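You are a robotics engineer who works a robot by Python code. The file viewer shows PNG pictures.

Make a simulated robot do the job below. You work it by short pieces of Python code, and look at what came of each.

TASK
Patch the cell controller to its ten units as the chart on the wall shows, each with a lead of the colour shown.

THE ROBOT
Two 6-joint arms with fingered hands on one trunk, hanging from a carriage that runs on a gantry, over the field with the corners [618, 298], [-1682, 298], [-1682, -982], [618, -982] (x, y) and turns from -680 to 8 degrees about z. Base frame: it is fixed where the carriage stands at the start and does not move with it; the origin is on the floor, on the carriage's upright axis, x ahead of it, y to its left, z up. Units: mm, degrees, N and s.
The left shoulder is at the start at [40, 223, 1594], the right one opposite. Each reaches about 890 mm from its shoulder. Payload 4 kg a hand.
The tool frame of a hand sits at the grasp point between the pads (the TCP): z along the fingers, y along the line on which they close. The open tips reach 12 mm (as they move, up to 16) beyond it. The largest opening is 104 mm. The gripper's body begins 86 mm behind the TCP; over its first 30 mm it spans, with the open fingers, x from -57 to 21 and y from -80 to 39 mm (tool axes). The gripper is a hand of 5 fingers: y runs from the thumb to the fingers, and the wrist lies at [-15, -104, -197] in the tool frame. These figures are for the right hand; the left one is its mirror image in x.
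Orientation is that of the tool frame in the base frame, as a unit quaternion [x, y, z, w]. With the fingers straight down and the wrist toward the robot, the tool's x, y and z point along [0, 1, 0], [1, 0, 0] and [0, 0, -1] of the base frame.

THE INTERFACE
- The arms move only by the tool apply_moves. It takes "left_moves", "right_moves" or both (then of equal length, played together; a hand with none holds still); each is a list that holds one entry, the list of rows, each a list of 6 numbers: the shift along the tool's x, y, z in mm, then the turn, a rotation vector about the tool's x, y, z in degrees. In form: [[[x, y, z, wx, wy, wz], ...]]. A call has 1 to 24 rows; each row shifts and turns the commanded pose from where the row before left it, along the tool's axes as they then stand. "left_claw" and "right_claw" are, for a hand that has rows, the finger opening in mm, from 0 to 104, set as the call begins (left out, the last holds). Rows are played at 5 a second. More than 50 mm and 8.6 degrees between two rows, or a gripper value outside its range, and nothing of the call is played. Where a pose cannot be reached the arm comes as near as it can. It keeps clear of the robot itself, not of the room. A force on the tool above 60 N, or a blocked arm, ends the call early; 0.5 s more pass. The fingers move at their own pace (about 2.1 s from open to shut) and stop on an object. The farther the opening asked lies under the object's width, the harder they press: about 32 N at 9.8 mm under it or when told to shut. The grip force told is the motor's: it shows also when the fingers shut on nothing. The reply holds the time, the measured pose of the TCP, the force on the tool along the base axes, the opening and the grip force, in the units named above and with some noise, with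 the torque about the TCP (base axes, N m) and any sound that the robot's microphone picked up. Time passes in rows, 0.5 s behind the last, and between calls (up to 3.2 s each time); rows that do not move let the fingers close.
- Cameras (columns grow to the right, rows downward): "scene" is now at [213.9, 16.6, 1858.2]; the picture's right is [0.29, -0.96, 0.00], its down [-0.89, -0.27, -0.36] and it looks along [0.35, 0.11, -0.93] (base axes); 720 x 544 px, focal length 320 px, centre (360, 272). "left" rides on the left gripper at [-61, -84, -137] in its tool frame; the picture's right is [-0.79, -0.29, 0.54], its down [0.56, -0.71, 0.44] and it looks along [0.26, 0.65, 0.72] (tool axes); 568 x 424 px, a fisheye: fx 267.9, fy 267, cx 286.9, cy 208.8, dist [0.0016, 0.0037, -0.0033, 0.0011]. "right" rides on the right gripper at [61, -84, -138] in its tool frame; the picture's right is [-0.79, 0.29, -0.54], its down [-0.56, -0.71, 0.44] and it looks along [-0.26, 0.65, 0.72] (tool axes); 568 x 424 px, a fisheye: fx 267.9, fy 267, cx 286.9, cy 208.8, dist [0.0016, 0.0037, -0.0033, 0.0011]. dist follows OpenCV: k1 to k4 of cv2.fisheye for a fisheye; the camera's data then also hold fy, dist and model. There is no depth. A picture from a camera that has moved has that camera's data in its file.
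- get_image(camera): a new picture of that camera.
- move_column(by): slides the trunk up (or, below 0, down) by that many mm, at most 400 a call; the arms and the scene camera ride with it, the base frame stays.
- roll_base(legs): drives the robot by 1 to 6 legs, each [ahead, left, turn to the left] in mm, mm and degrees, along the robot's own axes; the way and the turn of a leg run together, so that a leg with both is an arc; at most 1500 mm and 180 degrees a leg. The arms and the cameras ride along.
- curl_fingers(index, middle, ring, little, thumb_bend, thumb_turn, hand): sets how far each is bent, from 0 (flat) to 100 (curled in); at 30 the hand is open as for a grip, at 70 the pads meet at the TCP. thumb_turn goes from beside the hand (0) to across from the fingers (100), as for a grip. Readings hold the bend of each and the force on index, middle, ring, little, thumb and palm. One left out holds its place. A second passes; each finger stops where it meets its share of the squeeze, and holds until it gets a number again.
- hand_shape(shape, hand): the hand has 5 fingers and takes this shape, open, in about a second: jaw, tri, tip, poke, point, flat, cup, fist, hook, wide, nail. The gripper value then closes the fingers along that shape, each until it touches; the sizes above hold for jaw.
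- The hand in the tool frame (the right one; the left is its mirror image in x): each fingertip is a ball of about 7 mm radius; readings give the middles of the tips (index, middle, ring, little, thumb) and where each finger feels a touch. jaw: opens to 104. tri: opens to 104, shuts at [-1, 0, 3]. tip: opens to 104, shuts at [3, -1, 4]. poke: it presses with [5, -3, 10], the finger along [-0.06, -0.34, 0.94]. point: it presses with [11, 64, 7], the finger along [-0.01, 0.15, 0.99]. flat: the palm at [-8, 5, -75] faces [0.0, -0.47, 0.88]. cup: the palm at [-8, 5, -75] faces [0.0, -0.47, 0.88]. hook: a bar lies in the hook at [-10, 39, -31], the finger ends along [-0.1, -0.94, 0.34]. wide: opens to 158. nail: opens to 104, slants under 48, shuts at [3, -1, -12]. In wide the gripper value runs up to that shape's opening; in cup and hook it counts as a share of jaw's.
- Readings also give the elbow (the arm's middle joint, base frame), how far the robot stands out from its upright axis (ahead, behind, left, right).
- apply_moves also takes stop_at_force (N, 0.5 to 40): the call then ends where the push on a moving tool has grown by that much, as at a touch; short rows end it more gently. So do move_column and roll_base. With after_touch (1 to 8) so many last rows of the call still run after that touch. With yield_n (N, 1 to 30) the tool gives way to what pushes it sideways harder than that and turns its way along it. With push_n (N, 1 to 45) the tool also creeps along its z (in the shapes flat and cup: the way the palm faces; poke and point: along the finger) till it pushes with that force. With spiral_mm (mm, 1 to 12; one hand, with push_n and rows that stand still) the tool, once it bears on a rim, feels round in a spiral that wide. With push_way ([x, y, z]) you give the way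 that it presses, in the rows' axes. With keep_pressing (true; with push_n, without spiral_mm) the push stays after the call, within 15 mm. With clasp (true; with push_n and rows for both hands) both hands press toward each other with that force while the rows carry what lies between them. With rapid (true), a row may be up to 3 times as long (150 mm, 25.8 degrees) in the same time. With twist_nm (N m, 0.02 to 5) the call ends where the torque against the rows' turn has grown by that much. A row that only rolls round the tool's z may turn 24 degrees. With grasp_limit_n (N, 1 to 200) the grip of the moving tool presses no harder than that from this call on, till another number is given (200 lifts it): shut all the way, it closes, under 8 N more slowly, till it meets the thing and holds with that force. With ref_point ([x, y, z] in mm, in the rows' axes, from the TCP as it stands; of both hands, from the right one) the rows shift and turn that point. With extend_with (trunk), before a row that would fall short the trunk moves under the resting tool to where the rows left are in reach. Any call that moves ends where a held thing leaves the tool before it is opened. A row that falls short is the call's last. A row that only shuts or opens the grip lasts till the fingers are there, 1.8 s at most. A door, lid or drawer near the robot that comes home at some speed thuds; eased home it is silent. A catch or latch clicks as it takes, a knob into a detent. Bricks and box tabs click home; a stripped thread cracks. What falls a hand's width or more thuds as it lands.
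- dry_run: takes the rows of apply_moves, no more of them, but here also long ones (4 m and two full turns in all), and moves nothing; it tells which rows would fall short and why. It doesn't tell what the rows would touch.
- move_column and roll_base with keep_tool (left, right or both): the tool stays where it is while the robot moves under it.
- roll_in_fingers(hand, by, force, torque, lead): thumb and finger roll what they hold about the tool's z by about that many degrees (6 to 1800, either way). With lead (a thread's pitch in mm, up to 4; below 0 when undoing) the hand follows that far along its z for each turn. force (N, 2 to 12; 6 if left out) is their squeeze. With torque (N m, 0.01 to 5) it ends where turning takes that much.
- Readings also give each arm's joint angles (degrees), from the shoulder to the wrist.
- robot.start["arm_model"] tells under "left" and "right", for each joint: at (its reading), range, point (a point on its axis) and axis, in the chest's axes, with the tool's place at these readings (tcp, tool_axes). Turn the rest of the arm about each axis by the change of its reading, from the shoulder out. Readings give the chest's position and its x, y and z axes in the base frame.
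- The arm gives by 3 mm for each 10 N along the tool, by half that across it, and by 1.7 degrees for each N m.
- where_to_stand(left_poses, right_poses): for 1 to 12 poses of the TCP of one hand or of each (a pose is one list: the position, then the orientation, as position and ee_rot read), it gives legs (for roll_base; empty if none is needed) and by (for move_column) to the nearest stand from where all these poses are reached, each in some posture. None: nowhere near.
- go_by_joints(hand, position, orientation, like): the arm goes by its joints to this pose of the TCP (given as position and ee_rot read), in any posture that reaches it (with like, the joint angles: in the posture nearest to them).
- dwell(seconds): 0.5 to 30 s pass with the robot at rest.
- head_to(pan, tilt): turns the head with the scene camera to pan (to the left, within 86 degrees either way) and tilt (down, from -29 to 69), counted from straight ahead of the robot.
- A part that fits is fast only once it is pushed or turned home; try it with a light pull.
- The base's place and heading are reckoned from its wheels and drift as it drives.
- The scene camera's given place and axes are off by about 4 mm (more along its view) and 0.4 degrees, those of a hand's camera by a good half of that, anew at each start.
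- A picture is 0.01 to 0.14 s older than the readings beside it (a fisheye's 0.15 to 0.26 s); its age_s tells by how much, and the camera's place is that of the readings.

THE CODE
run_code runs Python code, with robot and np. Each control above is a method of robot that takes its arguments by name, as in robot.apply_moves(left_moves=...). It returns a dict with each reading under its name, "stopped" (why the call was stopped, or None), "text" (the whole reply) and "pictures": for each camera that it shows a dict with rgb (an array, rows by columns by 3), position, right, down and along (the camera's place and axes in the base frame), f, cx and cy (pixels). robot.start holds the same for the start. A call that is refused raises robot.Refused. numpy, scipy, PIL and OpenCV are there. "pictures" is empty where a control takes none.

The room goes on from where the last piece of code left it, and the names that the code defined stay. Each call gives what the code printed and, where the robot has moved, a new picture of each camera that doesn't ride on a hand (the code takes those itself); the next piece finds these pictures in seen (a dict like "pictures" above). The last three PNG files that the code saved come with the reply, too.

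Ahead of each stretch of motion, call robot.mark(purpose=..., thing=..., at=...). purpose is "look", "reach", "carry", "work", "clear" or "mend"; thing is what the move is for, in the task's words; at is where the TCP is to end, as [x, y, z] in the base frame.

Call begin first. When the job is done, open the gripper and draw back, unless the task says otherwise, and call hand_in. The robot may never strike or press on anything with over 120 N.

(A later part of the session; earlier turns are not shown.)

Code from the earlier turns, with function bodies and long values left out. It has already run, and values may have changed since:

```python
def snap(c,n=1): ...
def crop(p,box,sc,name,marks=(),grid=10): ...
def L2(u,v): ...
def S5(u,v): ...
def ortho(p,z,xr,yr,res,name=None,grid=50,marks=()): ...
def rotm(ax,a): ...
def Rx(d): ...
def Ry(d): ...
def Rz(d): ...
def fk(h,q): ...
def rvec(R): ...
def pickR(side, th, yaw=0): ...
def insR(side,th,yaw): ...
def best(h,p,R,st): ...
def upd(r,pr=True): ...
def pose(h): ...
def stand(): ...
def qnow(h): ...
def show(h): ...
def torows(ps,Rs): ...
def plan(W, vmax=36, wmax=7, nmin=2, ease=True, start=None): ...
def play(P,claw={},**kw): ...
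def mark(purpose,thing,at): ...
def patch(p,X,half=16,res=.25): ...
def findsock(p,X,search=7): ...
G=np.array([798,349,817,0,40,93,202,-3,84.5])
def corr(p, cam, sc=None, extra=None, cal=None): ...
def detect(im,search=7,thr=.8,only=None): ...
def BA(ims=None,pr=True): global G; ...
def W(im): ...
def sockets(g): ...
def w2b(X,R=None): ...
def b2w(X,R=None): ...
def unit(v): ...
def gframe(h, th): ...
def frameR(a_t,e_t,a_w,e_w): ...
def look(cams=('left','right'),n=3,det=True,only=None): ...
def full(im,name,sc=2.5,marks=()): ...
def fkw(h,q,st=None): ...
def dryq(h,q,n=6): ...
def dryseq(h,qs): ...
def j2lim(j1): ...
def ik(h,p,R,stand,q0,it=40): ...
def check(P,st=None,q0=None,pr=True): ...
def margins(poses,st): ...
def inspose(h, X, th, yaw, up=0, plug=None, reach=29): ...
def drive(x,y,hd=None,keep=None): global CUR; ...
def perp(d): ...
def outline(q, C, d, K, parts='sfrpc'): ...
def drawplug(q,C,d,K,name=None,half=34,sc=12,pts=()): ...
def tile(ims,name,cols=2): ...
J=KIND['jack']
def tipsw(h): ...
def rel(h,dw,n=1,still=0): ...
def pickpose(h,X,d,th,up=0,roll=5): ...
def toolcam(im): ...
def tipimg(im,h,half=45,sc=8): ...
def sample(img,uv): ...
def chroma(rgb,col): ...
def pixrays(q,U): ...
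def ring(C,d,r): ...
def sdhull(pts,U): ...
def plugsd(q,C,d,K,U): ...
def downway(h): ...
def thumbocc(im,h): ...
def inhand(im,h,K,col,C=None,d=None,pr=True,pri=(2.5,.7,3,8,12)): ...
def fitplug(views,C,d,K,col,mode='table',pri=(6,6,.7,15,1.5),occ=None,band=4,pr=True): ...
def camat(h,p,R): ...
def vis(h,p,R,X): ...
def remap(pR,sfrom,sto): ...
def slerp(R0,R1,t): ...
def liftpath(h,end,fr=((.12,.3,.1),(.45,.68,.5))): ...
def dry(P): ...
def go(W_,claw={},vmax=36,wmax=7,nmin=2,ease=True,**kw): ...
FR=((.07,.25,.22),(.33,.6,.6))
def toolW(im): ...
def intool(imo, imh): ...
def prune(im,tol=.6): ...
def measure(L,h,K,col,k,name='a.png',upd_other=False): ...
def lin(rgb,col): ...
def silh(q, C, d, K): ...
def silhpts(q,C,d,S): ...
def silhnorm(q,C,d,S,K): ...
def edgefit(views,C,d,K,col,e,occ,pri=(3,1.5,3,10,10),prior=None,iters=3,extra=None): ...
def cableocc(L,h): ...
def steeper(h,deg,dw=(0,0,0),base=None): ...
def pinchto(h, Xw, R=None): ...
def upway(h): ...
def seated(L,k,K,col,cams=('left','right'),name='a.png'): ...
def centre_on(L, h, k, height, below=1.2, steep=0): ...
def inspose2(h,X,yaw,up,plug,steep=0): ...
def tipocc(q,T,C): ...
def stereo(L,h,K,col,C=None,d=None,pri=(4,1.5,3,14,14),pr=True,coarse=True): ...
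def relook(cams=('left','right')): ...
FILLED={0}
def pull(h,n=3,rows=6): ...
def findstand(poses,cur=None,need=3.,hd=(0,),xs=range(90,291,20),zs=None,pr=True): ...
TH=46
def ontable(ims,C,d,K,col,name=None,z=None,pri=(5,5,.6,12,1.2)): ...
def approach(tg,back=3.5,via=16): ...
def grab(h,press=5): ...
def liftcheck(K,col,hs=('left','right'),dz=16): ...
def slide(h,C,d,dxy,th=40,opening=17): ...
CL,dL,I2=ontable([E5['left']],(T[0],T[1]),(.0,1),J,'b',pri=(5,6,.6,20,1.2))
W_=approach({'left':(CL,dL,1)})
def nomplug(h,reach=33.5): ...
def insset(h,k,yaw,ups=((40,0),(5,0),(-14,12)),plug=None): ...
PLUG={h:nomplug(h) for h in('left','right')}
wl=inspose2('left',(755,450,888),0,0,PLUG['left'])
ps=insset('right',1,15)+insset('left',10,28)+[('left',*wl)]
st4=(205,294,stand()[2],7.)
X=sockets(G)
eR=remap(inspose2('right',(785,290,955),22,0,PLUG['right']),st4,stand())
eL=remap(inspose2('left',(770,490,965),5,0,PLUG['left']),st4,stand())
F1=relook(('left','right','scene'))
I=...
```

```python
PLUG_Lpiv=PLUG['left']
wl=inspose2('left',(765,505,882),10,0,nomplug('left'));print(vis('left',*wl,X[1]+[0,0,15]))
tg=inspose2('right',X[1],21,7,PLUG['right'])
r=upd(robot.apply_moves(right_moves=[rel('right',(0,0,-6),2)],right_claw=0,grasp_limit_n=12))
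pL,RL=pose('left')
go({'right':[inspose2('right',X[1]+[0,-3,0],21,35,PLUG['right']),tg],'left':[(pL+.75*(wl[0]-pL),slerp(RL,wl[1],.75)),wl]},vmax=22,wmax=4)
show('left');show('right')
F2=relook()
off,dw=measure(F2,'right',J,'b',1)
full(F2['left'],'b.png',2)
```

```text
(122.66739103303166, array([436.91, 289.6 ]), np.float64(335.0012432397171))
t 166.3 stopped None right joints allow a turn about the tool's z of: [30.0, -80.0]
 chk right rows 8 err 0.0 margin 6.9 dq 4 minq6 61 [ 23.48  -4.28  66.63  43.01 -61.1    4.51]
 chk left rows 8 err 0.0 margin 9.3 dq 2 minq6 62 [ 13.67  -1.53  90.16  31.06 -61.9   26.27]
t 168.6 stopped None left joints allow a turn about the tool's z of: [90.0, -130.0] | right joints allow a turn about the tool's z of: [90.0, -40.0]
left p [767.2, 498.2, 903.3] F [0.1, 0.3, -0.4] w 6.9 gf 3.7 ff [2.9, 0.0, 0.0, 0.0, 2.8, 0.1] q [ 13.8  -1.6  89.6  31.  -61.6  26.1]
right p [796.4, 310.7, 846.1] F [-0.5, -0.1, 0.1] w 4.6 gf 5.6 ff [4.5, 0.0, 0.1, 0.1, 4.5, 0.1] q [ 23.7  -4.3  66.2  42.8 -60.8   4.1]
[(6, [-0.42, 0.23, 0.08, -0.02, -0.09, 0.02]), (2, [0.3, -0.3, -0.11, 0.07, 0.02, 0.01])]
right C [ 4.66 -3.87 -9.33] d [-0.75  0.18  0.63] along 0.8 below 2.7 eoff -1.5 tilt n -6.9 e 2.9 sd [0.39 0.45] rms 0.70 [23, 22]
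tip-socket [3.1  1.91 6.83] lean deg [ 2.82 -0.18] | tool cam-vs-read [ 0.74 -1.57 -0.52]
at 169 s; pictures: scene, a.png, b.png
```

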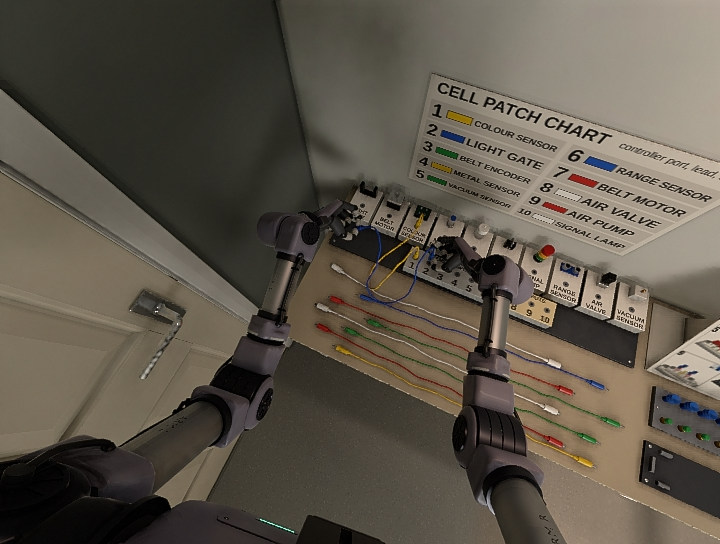

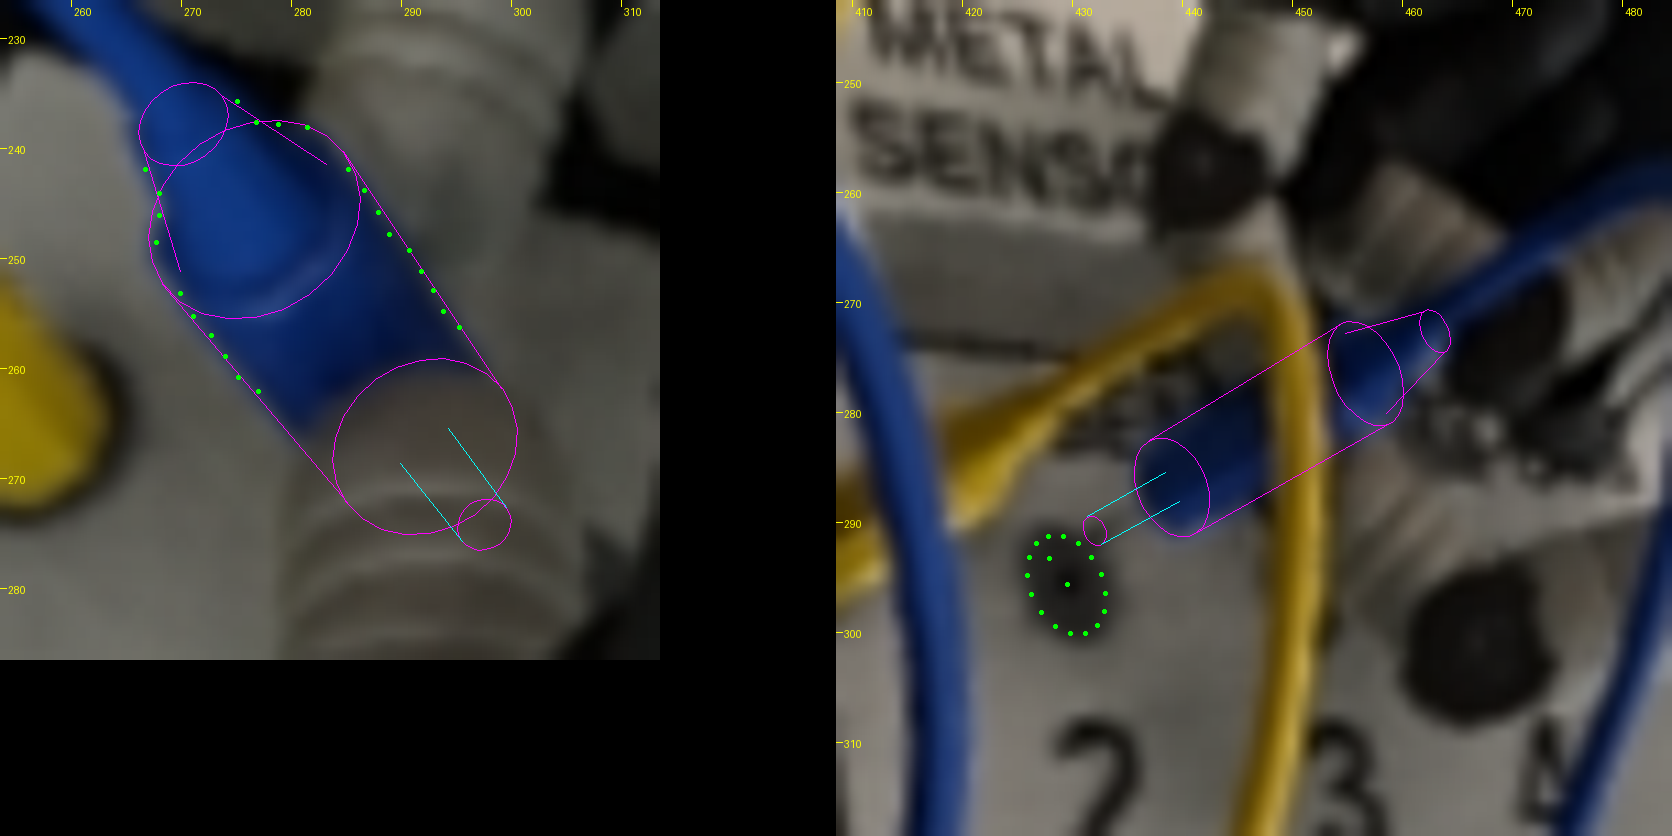

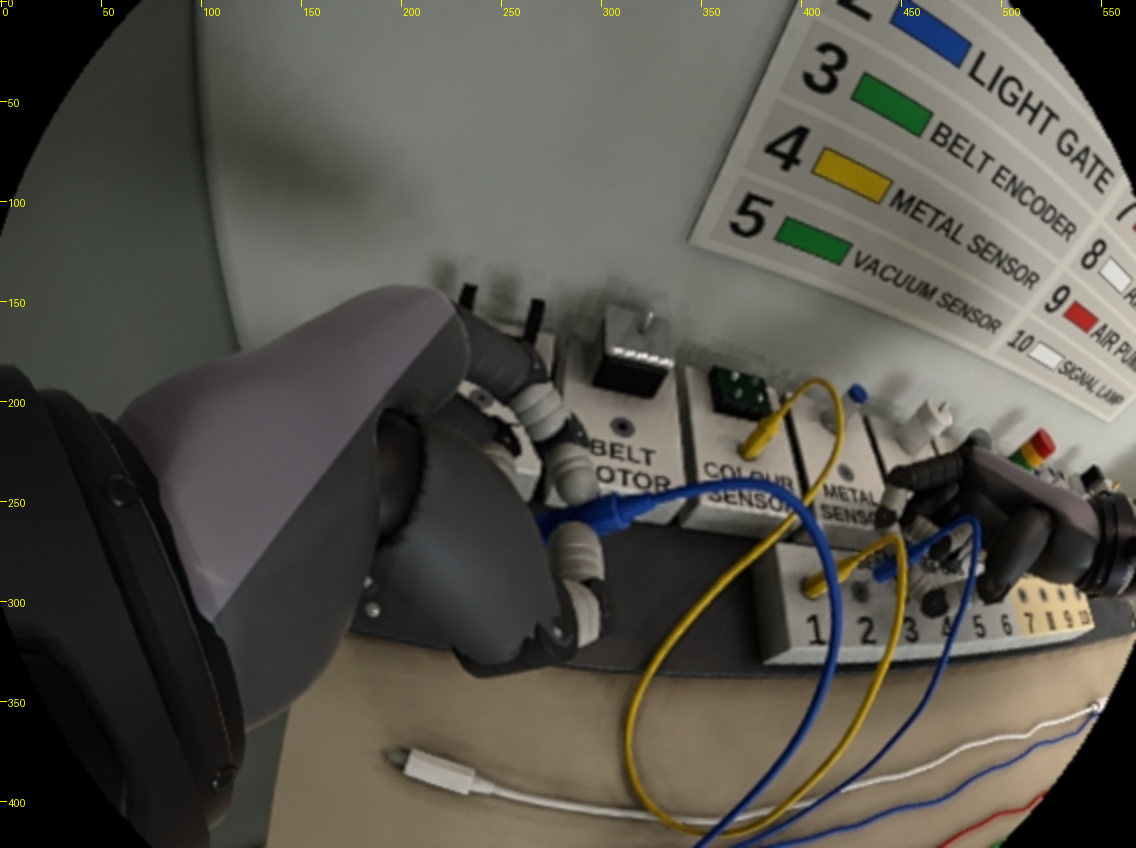

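```python
import inspect
L=relook(('left','right','scene'))
off,dw=measure(L,'right',J,'b',1,'a.png')
tile([crop(L[c]['p'],(0,0,568,424),1.7,None,grid=50) for c in('left','right')],'b.png')
full(L['scene'],'c.png',2)
show('left');show('right')
```

```text
[(6, [-0.36, 0.21, 0.1, -0.02, -0.08, 0.03]), (2, [0.27, -0.26, -0.1, 0.06, 0.01, 0.0]), (11, [0.06, 0.01, 0.02, 0.0, 0.01, -0.0])]
right C [ 4.66 -3.98 -9.35] d [-0.76  0.18  0.63] along 0.7 below 2.7 eoff -1.6 tilt n -7.1 e 2.7 sd [0.4  0.49] rms 0.69 [22, 22]
tip-socket [3.13 1.75 6.76] lean deg [ 2.66 -0.45] | tool cam-vs-read [ 0.67 -1.56 -0.55]
left p [767.2, 498.2, 903.3] F [0.1, 0.3, -0.4] w 6.9 gf 3.7 ff [2.9, 0.0, 0.0, 0.0, 2.8, 0.1] q [ 13.8  -1.6  89.6  31.  -61.6  26.1]
right p [796.4, 310.7, 846.1] F [-0.5, -0.1, 0.1] w 4.6 gf 5.6 ff [4.5, 0.0, 0.1, 0.1, 4.5, 0.1] q [ 23.7  -4.3  66.2  42.8 -60.8   4.1]
at 169 s; pictures: a.png, b.png, c.png
```

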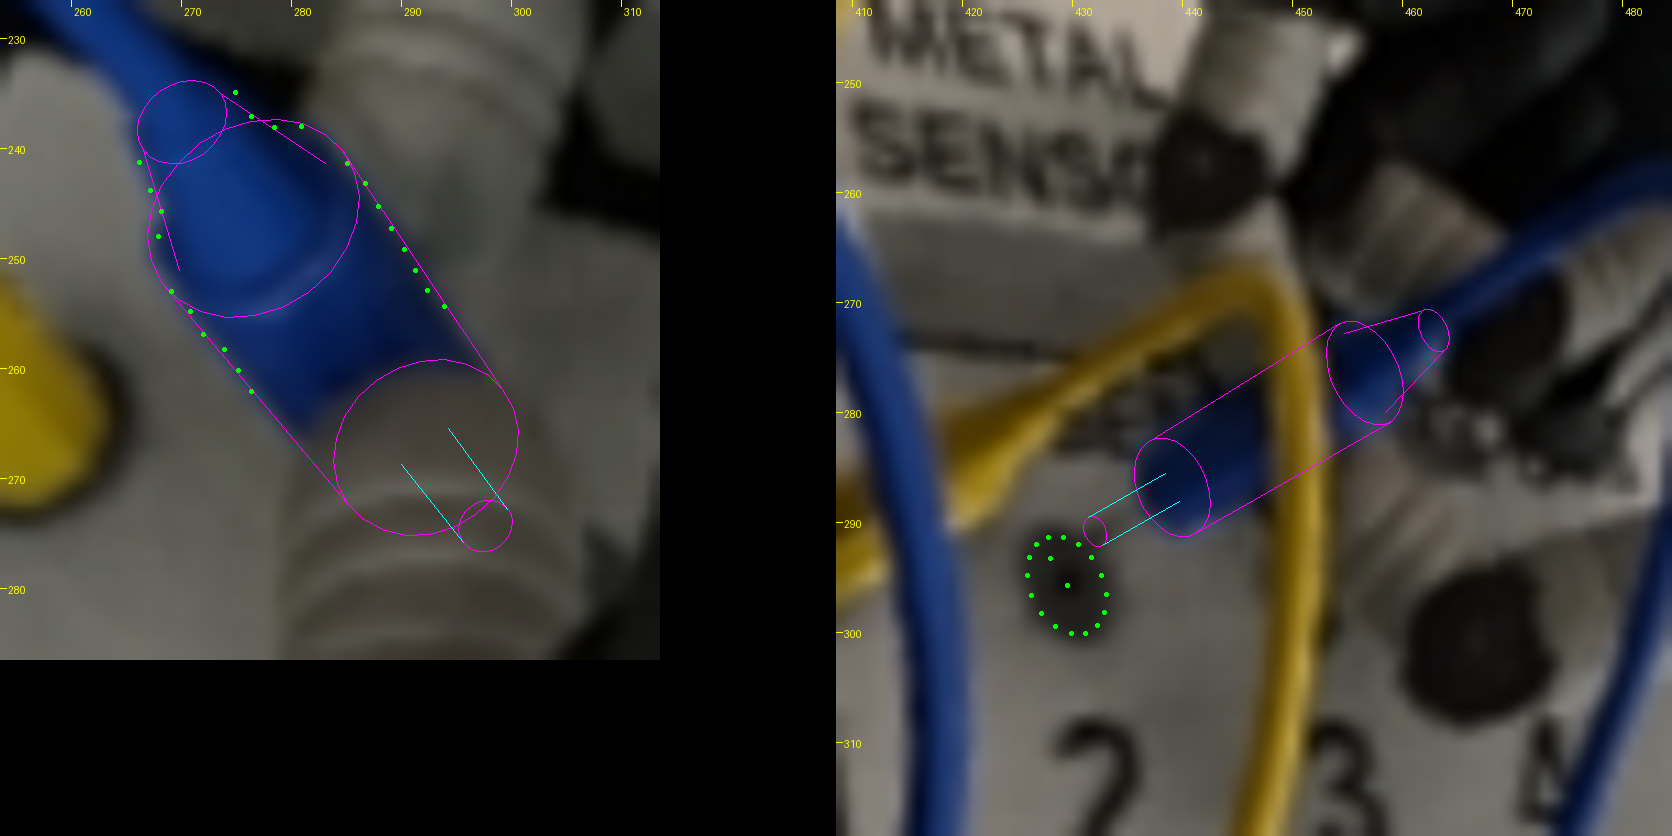

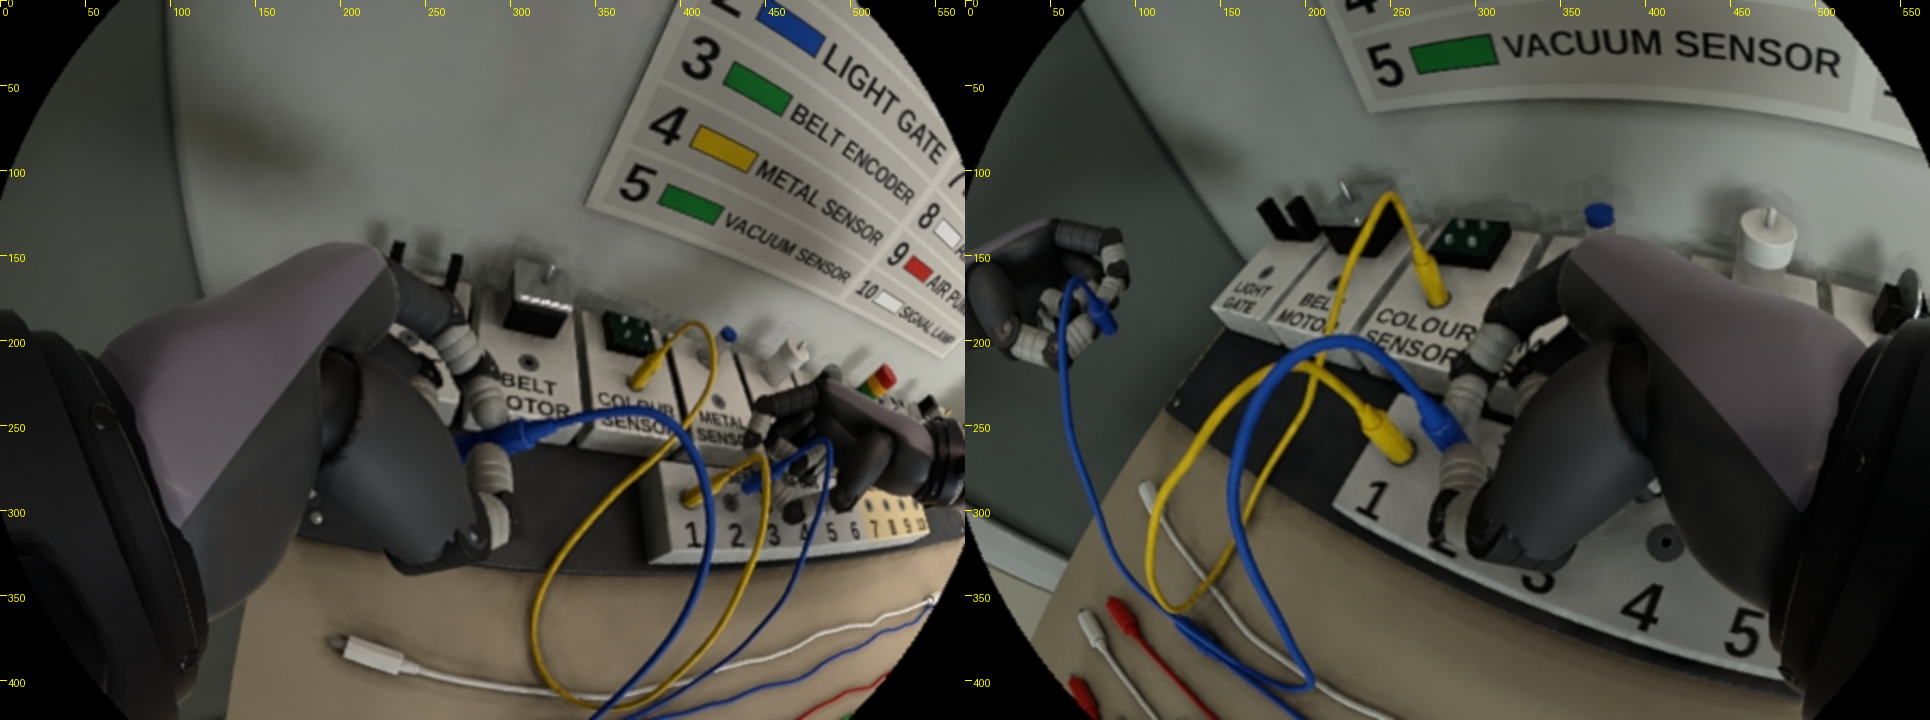

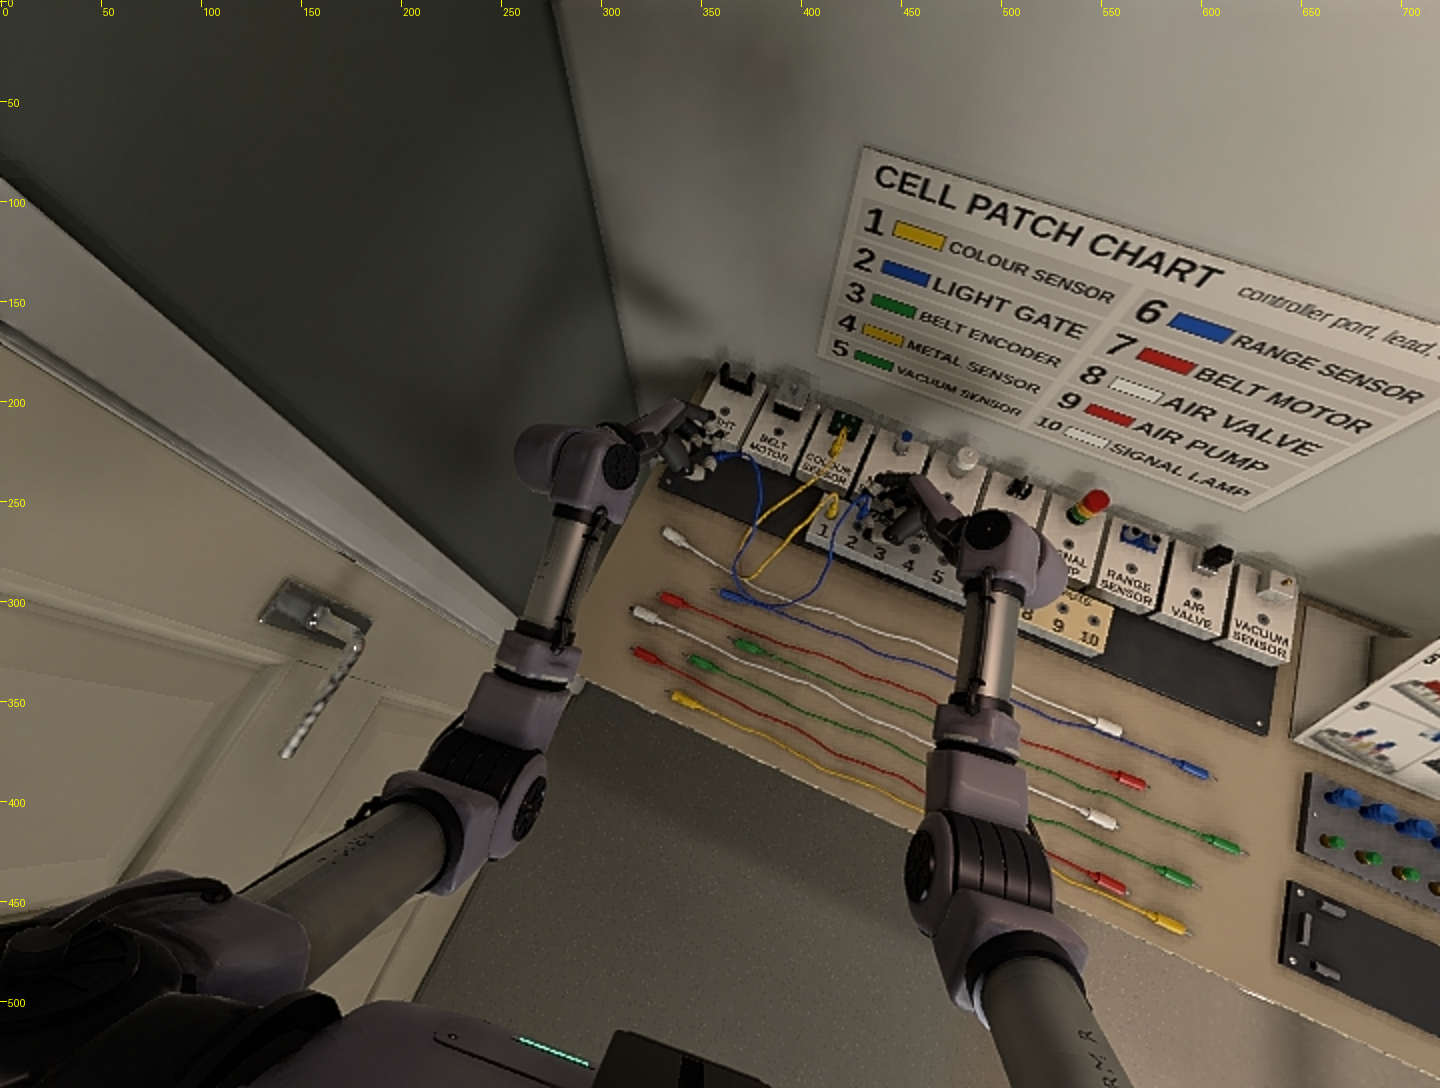

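```python
p=pose('right')[0]
mark('carry','blue lead plug to controller port 2',p+[-3.1,-1.8,-14])
r=upd(robot.apply_moves(right_moves=[rel('right',(-3.0,-1.7,-3.8),2,1)]))
L=relook()
off,dw=measure(L,'right',J,'b',1,'a.png');show('right')
```

```text
t 169.4 stopped None right joints allow a turn about the tool's z of: [90.0, -40.0]
[(4, [-0.3, 0.26, 0.09, -0.04, -0.08, -0.0]), (2, [0.34, 0.05, -0.02, -0.03, 0.04, -0.03])]
right C [ 4.43 -4.3  -9.19] d [-0.77  0.16  0.62] along 1.0 below 2.7 eoff -1.9 tilt n -7.5 e 1.5 sd [0.42 0.51] rms 0.71 [21, 21]
tip-socket [-1.12 -0.1   2.28] lean deg [ 1.68 -1.33] | tool cam-vs-read [ 0.8  -0.15 -0.31]
right p [792.7, 308.0, 841.7] F [0.0, -0.4, -0.4] w 4.6 gf 5.1 ff [4.5, 0.1, 0.1, 0.0, 4.5, 0.1] q [ 23.1  -4.2  66.4  43.  -60.5   3.7]
at 169 s; pictures: scene, a.png
```

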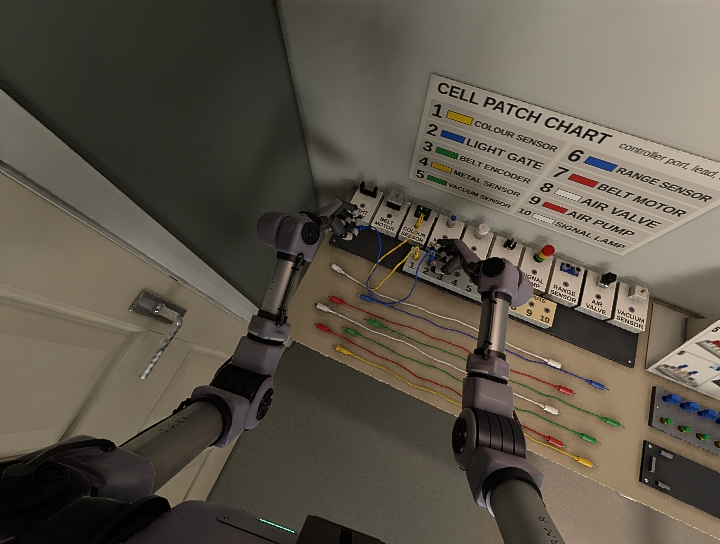

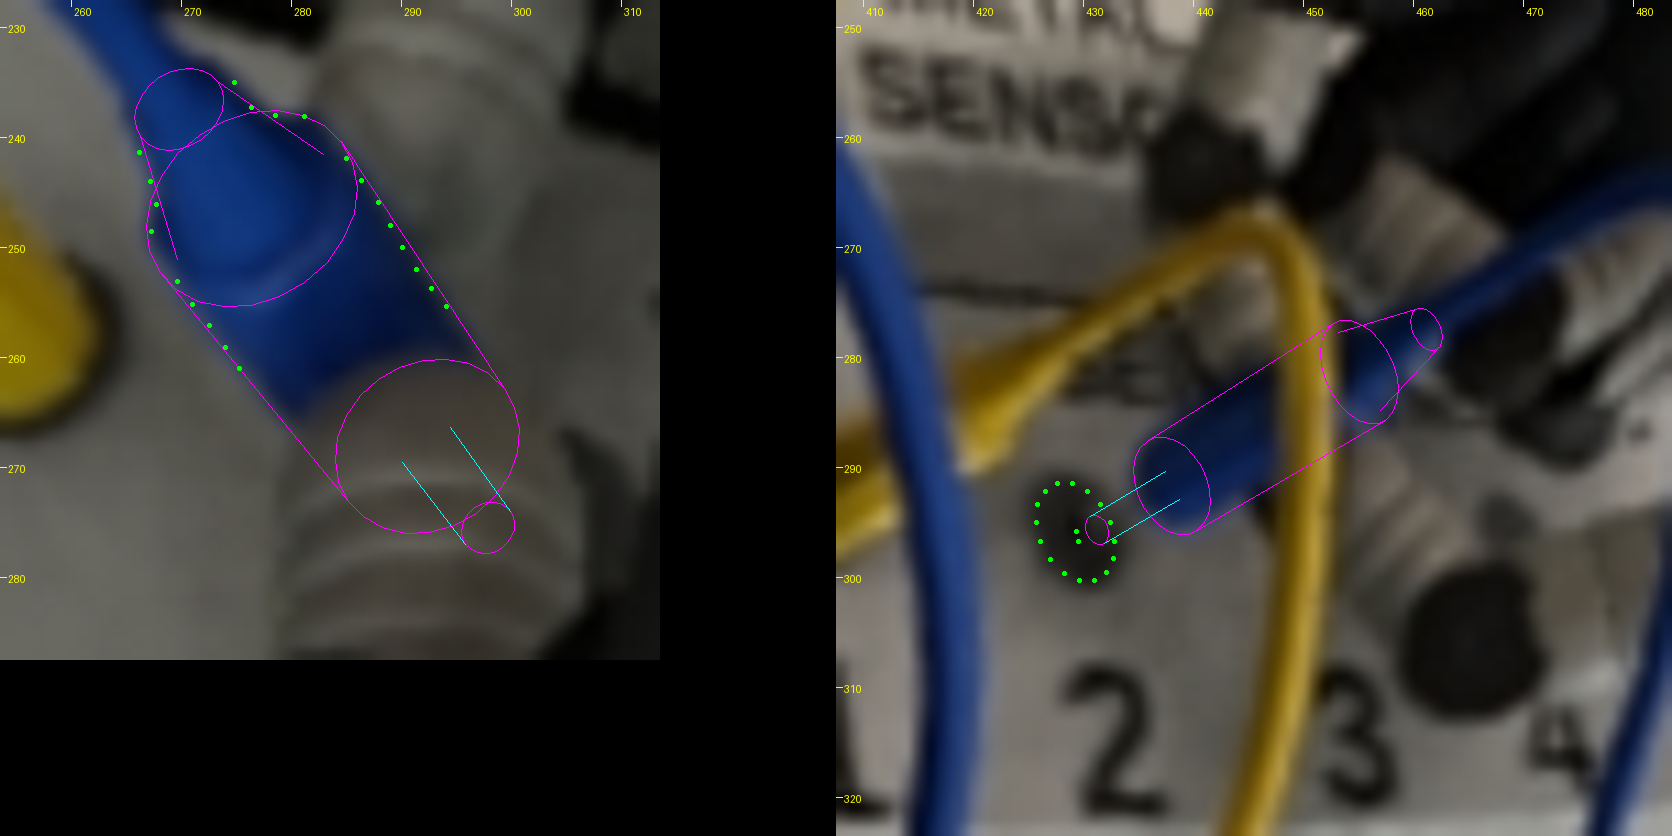

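```python
z0=pose('right')[0][2]
r=upd(robot.apply_moves(right_moves=[rel('right',(0.8,0,-0.8),1,0)+rel('right',(0,0,-9),7)],stop_at_force=5))
show('right');print('went',z0-pose('right')[0][2])
L=relook()
off,dw=measure(L,'right',J,'b',1,'a.png')
```

```text
t 171.5 stopped None right joints allow a turn about the tool's z of: [90.0, -30.0]
right p [793.5, 306.8, 833.6] F [-0.5, -0.1, 3.8] w 6.1 gf 11.2 ff [6.9, 0.1, 0.1, 0.7, 7.8, 0.1] q [ 23.8  -4.   63.9  44.  -59.2   2.3]
went 8.100000000000023
[(2, [-0.32, 0.13, 0.05, -0.02, -0.07, -0.03]), (1, [0.27, -0.03, 0.12, 0.0, 0.07, 0.02])]
right C [ 1.89 -3.27 -6.14] d [-0.88 -0.01  0.48] along 4.6 below 4.6 eoff 0.3 tilt n -16.6 e -9.3 sd [0.58 0.66] rms 0.77 [22, 10]
tip-socket [-3.48 -4.73 -8.93] lean deg [ -5.11 -13.7 ] | tool cam-vs-read [ 0.65  1.85 -0.28]
at 172 s; pictures: scene, a.png
```

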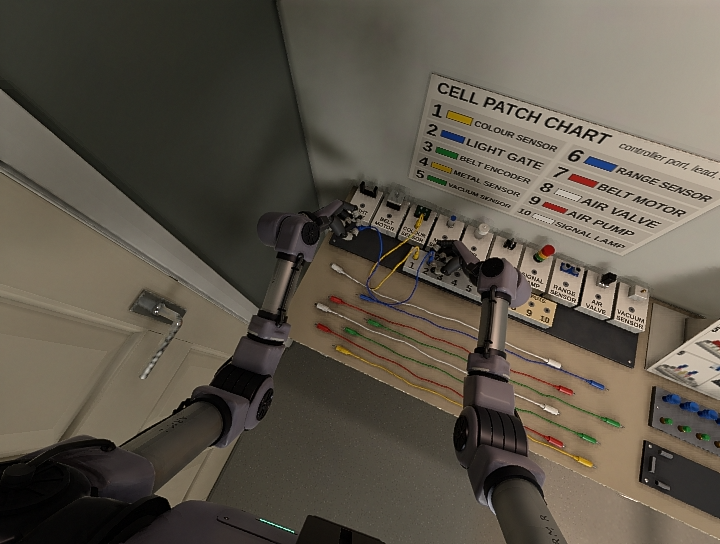

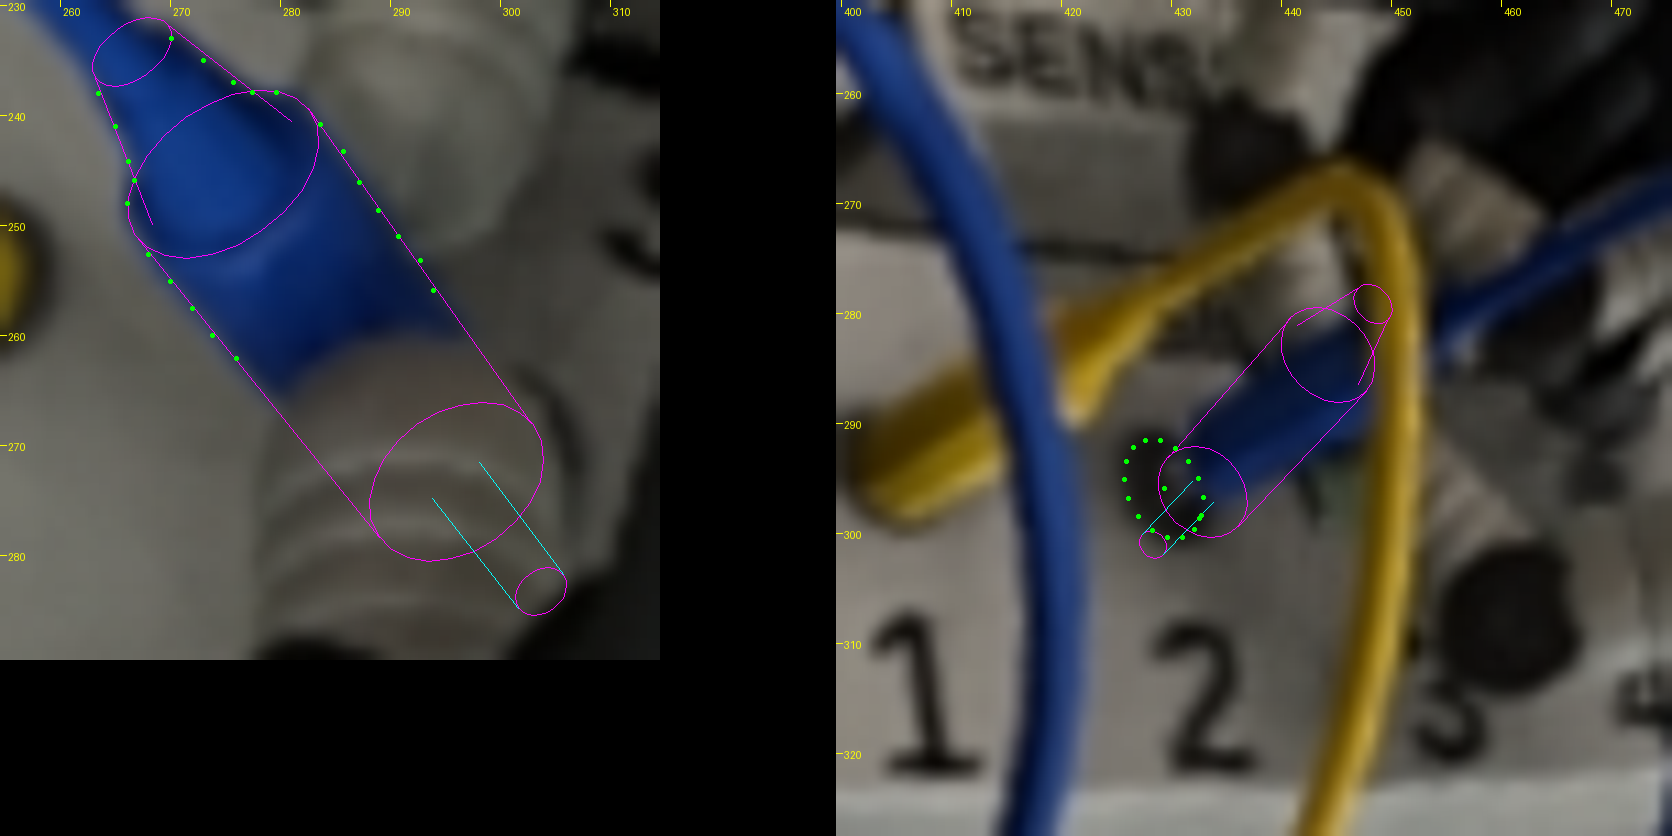

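```python
mark('work','blue plug into controller port 2',pose('right')[0]+[0,0,-9])
r=go({'right':[steeper('right',12,(0,0,-1.5))]},wmax=4,ease=False,claw={'right':0},grasp_limit_n=20)
show('right')
z0=pose('right')[0][2]
r=upd(robot.apply_moves(right_moves=[rel('right',(0,0,-9),7)],stop_at_force=18))
show('right');print('went',z0-pose('right')[0][2])
L=relook()
seated(L,1,J,'b')
```

```text
chk right rows 3 err 0.0 margin 4.1 dq 6 minq6 59 [ 21.57  -8.63  69.39  26.84 -59.12   4.32]
t 172.9 stopped None right joints allow a turn about the tool's z of: [20.0, -50.0]
right p [794.5, 305.6, 830.6] F [0.0, 1.4, 1.8] w 3.4 gf 19.5 ff [16.6, 0.0, 0.0, 0.0, 18.2, 0.0] q [ 21.7  -8.4  68.8  27.6 -58.7   4. ]
t 174.7 stopped None right joints allow a turn about the tool's z of: [20.0, -40.0] | heard: snap
right p [795.2, 305.6, 824.0] F [-2.2, -0.1, 8.1] w 4.4 gf 19.9 ff [18.4, 0.0, 0.0, 0.0, 22.4, 0.1] q [ 22.1  -8.1  67.1  28.3 -57.5   3.1]
went 6.600000000000023
[(3, [-0.29, 0.17, 0.05, -0.03, -0.07, 0.02]), (2, [-0.08, -0.47, -0.13, 0.1, -0.02, 0.06])]
front face - socket [-0.13 -0.16  1.69] lean [-0.21 -1.46] rms 0.81 [37, 22]
at 175 s; pictures: scene, a.png
```

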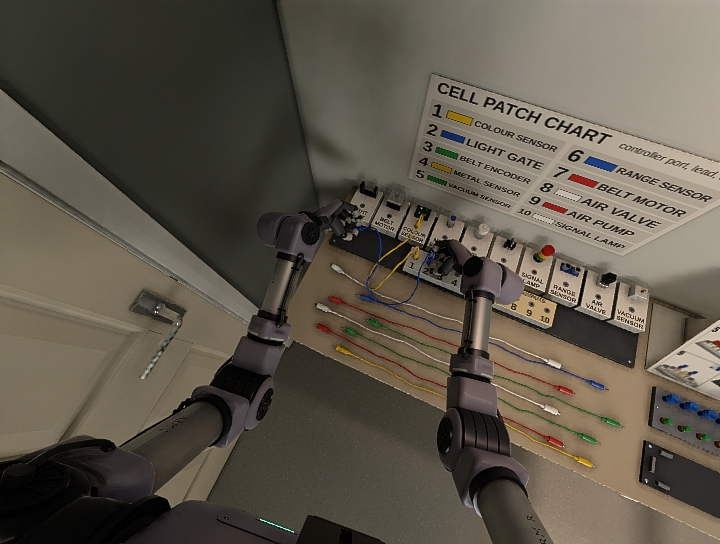

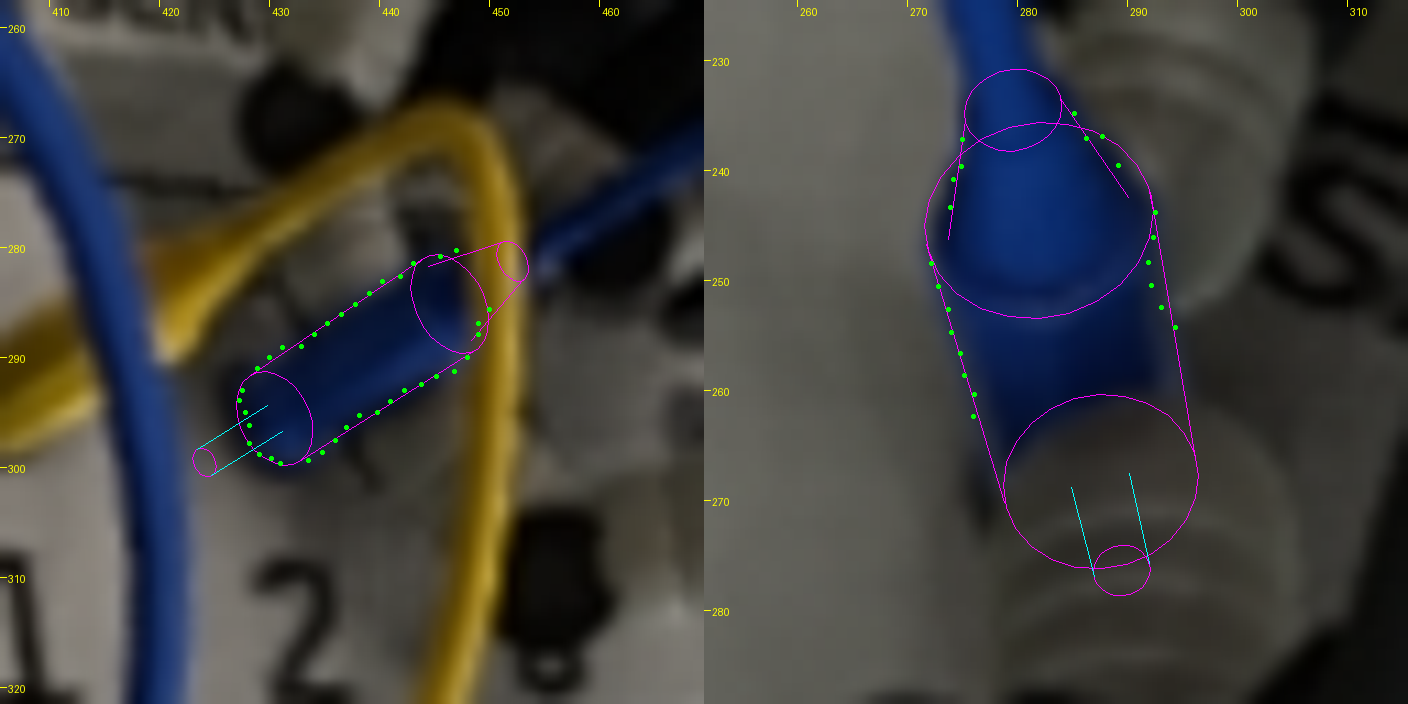

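```python
mark('work','light pull on the blue plug in port 2',pose('right')[0]+[0,0,2])
r=pull('right')
L=relook()
seated(L,1,J,'b');print(tipsw('right'),tipsw('left'))
```

```text
t 176.1 stopped None right joints allow a turn about the tool's z of: [20.0, -50.0]
right p [793.5, 303.8, 826.7] F [0.5, -0.5, -4.6] w 2.8 gf 12.8 ff [11.4, 0.0, 0.0, 0.0, 11.7, 0.0] q [ 22.   -8.3  67.9  27.7 -58.3   3.8]
pull: rose 2.7 mean [1.01, -0.05, -2.97]
[(3, [-0.26, 0.02, 0.01, 0.0, -0.06, 0.01]), (2, [0.21, 0.23, 0.18, -0.04, 0.06, 0.03])]
front face - socket [-0.69  0.32  1.26] lean [ 1.77 -1.22] rms 0.91 [38, 22]
[[803.35 304.87 838.22]
 [785.23 293.23 837.18]] [[774.99 505.38 915.64]
 [753.5  504.27 914.46]]
at 176 s; pictures: scene, a.png
```

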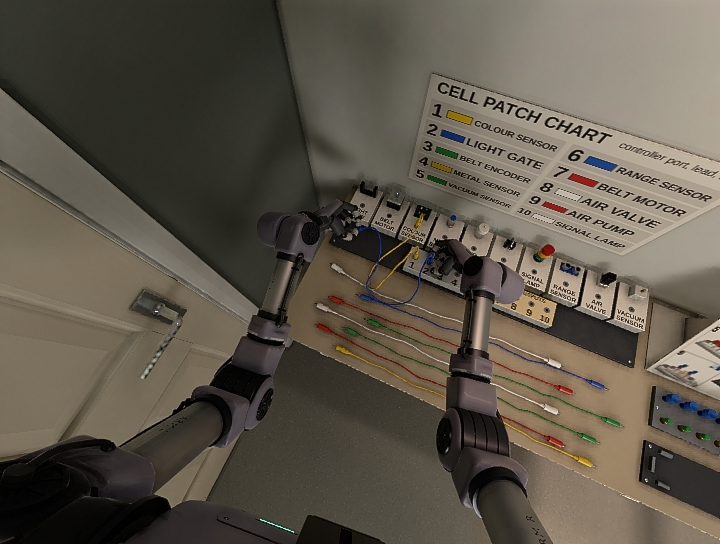

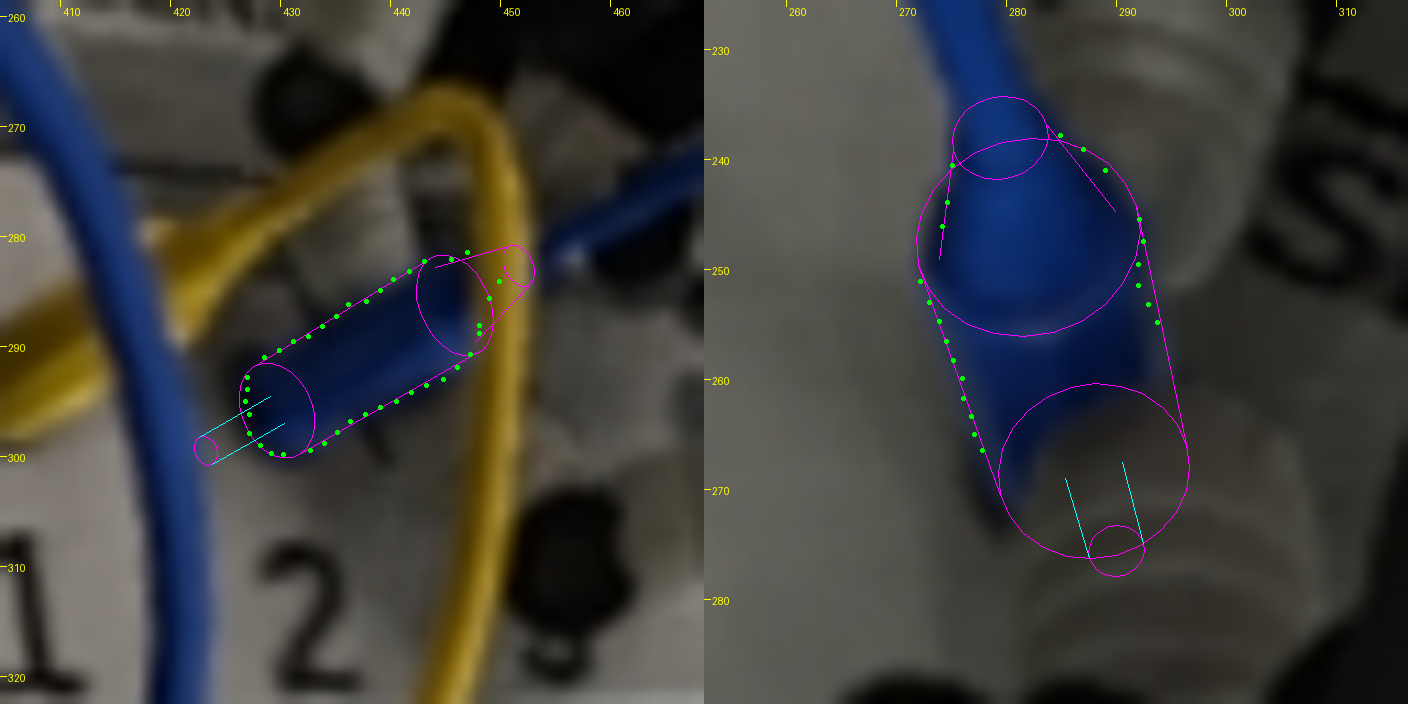

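```python
FILLED.add(1)
Ls=relook(('left','right','scene'))
ortho(W(Ls['scene']),820,(700,980),(280,640),.35,'a.png',grid=20)
ortho(W(Ls['left']),791,(600,900),(280,640),.35,'b.png',grid=20)
for y in(480,500,520,540):
  for yaw in (0,10,20):
    d=Rz(yaw)@np.array([0,1.,0])
    print(y,yaw,margins([('left',*pickpose('left',(790,y,800),d,TH,u,0)) for u in(0,20)],stand()))
print(margins(insset('left',10,28),stand()))
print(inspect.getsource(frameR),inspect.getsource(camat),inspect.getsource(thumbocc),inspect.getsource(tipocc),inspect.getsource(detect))
```

```text
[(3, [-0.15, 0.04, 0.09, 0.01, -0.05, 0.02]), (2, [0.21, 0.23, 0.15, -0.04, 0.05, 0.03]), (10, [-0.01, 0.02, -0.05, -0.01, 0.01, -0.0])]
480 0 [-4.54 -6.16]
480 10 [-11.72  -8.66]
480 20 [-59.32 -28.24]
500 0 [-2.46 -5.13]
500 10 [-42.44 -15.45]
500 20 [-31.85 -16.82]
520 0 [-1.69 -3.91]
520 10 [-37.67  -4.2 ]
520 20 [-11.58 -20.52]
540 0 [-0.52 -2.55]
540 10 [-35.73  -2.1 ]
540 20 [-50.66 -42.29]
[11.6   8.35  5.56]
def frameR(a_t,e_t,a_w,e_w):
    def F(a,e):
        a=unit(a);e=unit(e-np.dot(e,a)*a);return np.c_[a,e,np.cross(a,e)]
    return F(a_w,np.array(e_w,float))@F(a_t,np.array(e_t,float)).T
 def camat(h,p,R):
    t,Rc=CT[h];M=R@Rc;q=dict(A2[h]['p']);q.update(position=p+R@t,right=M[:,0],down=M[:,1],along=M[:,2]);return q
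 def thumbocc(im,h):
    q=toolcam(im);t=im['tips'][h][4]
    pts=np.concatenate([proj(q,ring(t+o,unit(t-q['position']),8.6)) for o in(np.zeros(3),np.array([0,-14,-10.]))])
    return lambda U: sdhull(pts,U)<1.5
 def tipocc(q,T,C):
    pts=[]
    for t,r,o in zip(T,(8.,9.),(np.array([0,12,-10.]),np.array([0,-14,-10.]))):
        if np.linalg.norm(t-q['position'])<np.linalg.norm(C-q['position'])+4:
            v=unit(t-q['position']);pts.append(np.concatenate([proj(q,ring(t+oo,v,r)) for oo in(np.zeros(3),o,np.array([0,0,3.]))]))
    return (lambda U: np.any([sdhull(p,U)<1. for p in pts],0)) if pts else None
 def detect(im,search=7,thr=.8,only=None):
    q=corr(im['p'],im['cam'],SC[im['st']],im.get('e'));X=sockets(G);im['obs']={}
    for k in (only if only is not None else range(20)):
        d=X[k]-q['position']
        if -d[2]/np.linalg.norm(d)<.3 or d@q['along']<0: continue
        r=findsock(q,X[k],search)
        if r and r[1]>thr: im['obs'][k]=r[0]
at 176 s; pictures: a.png, b.png
```

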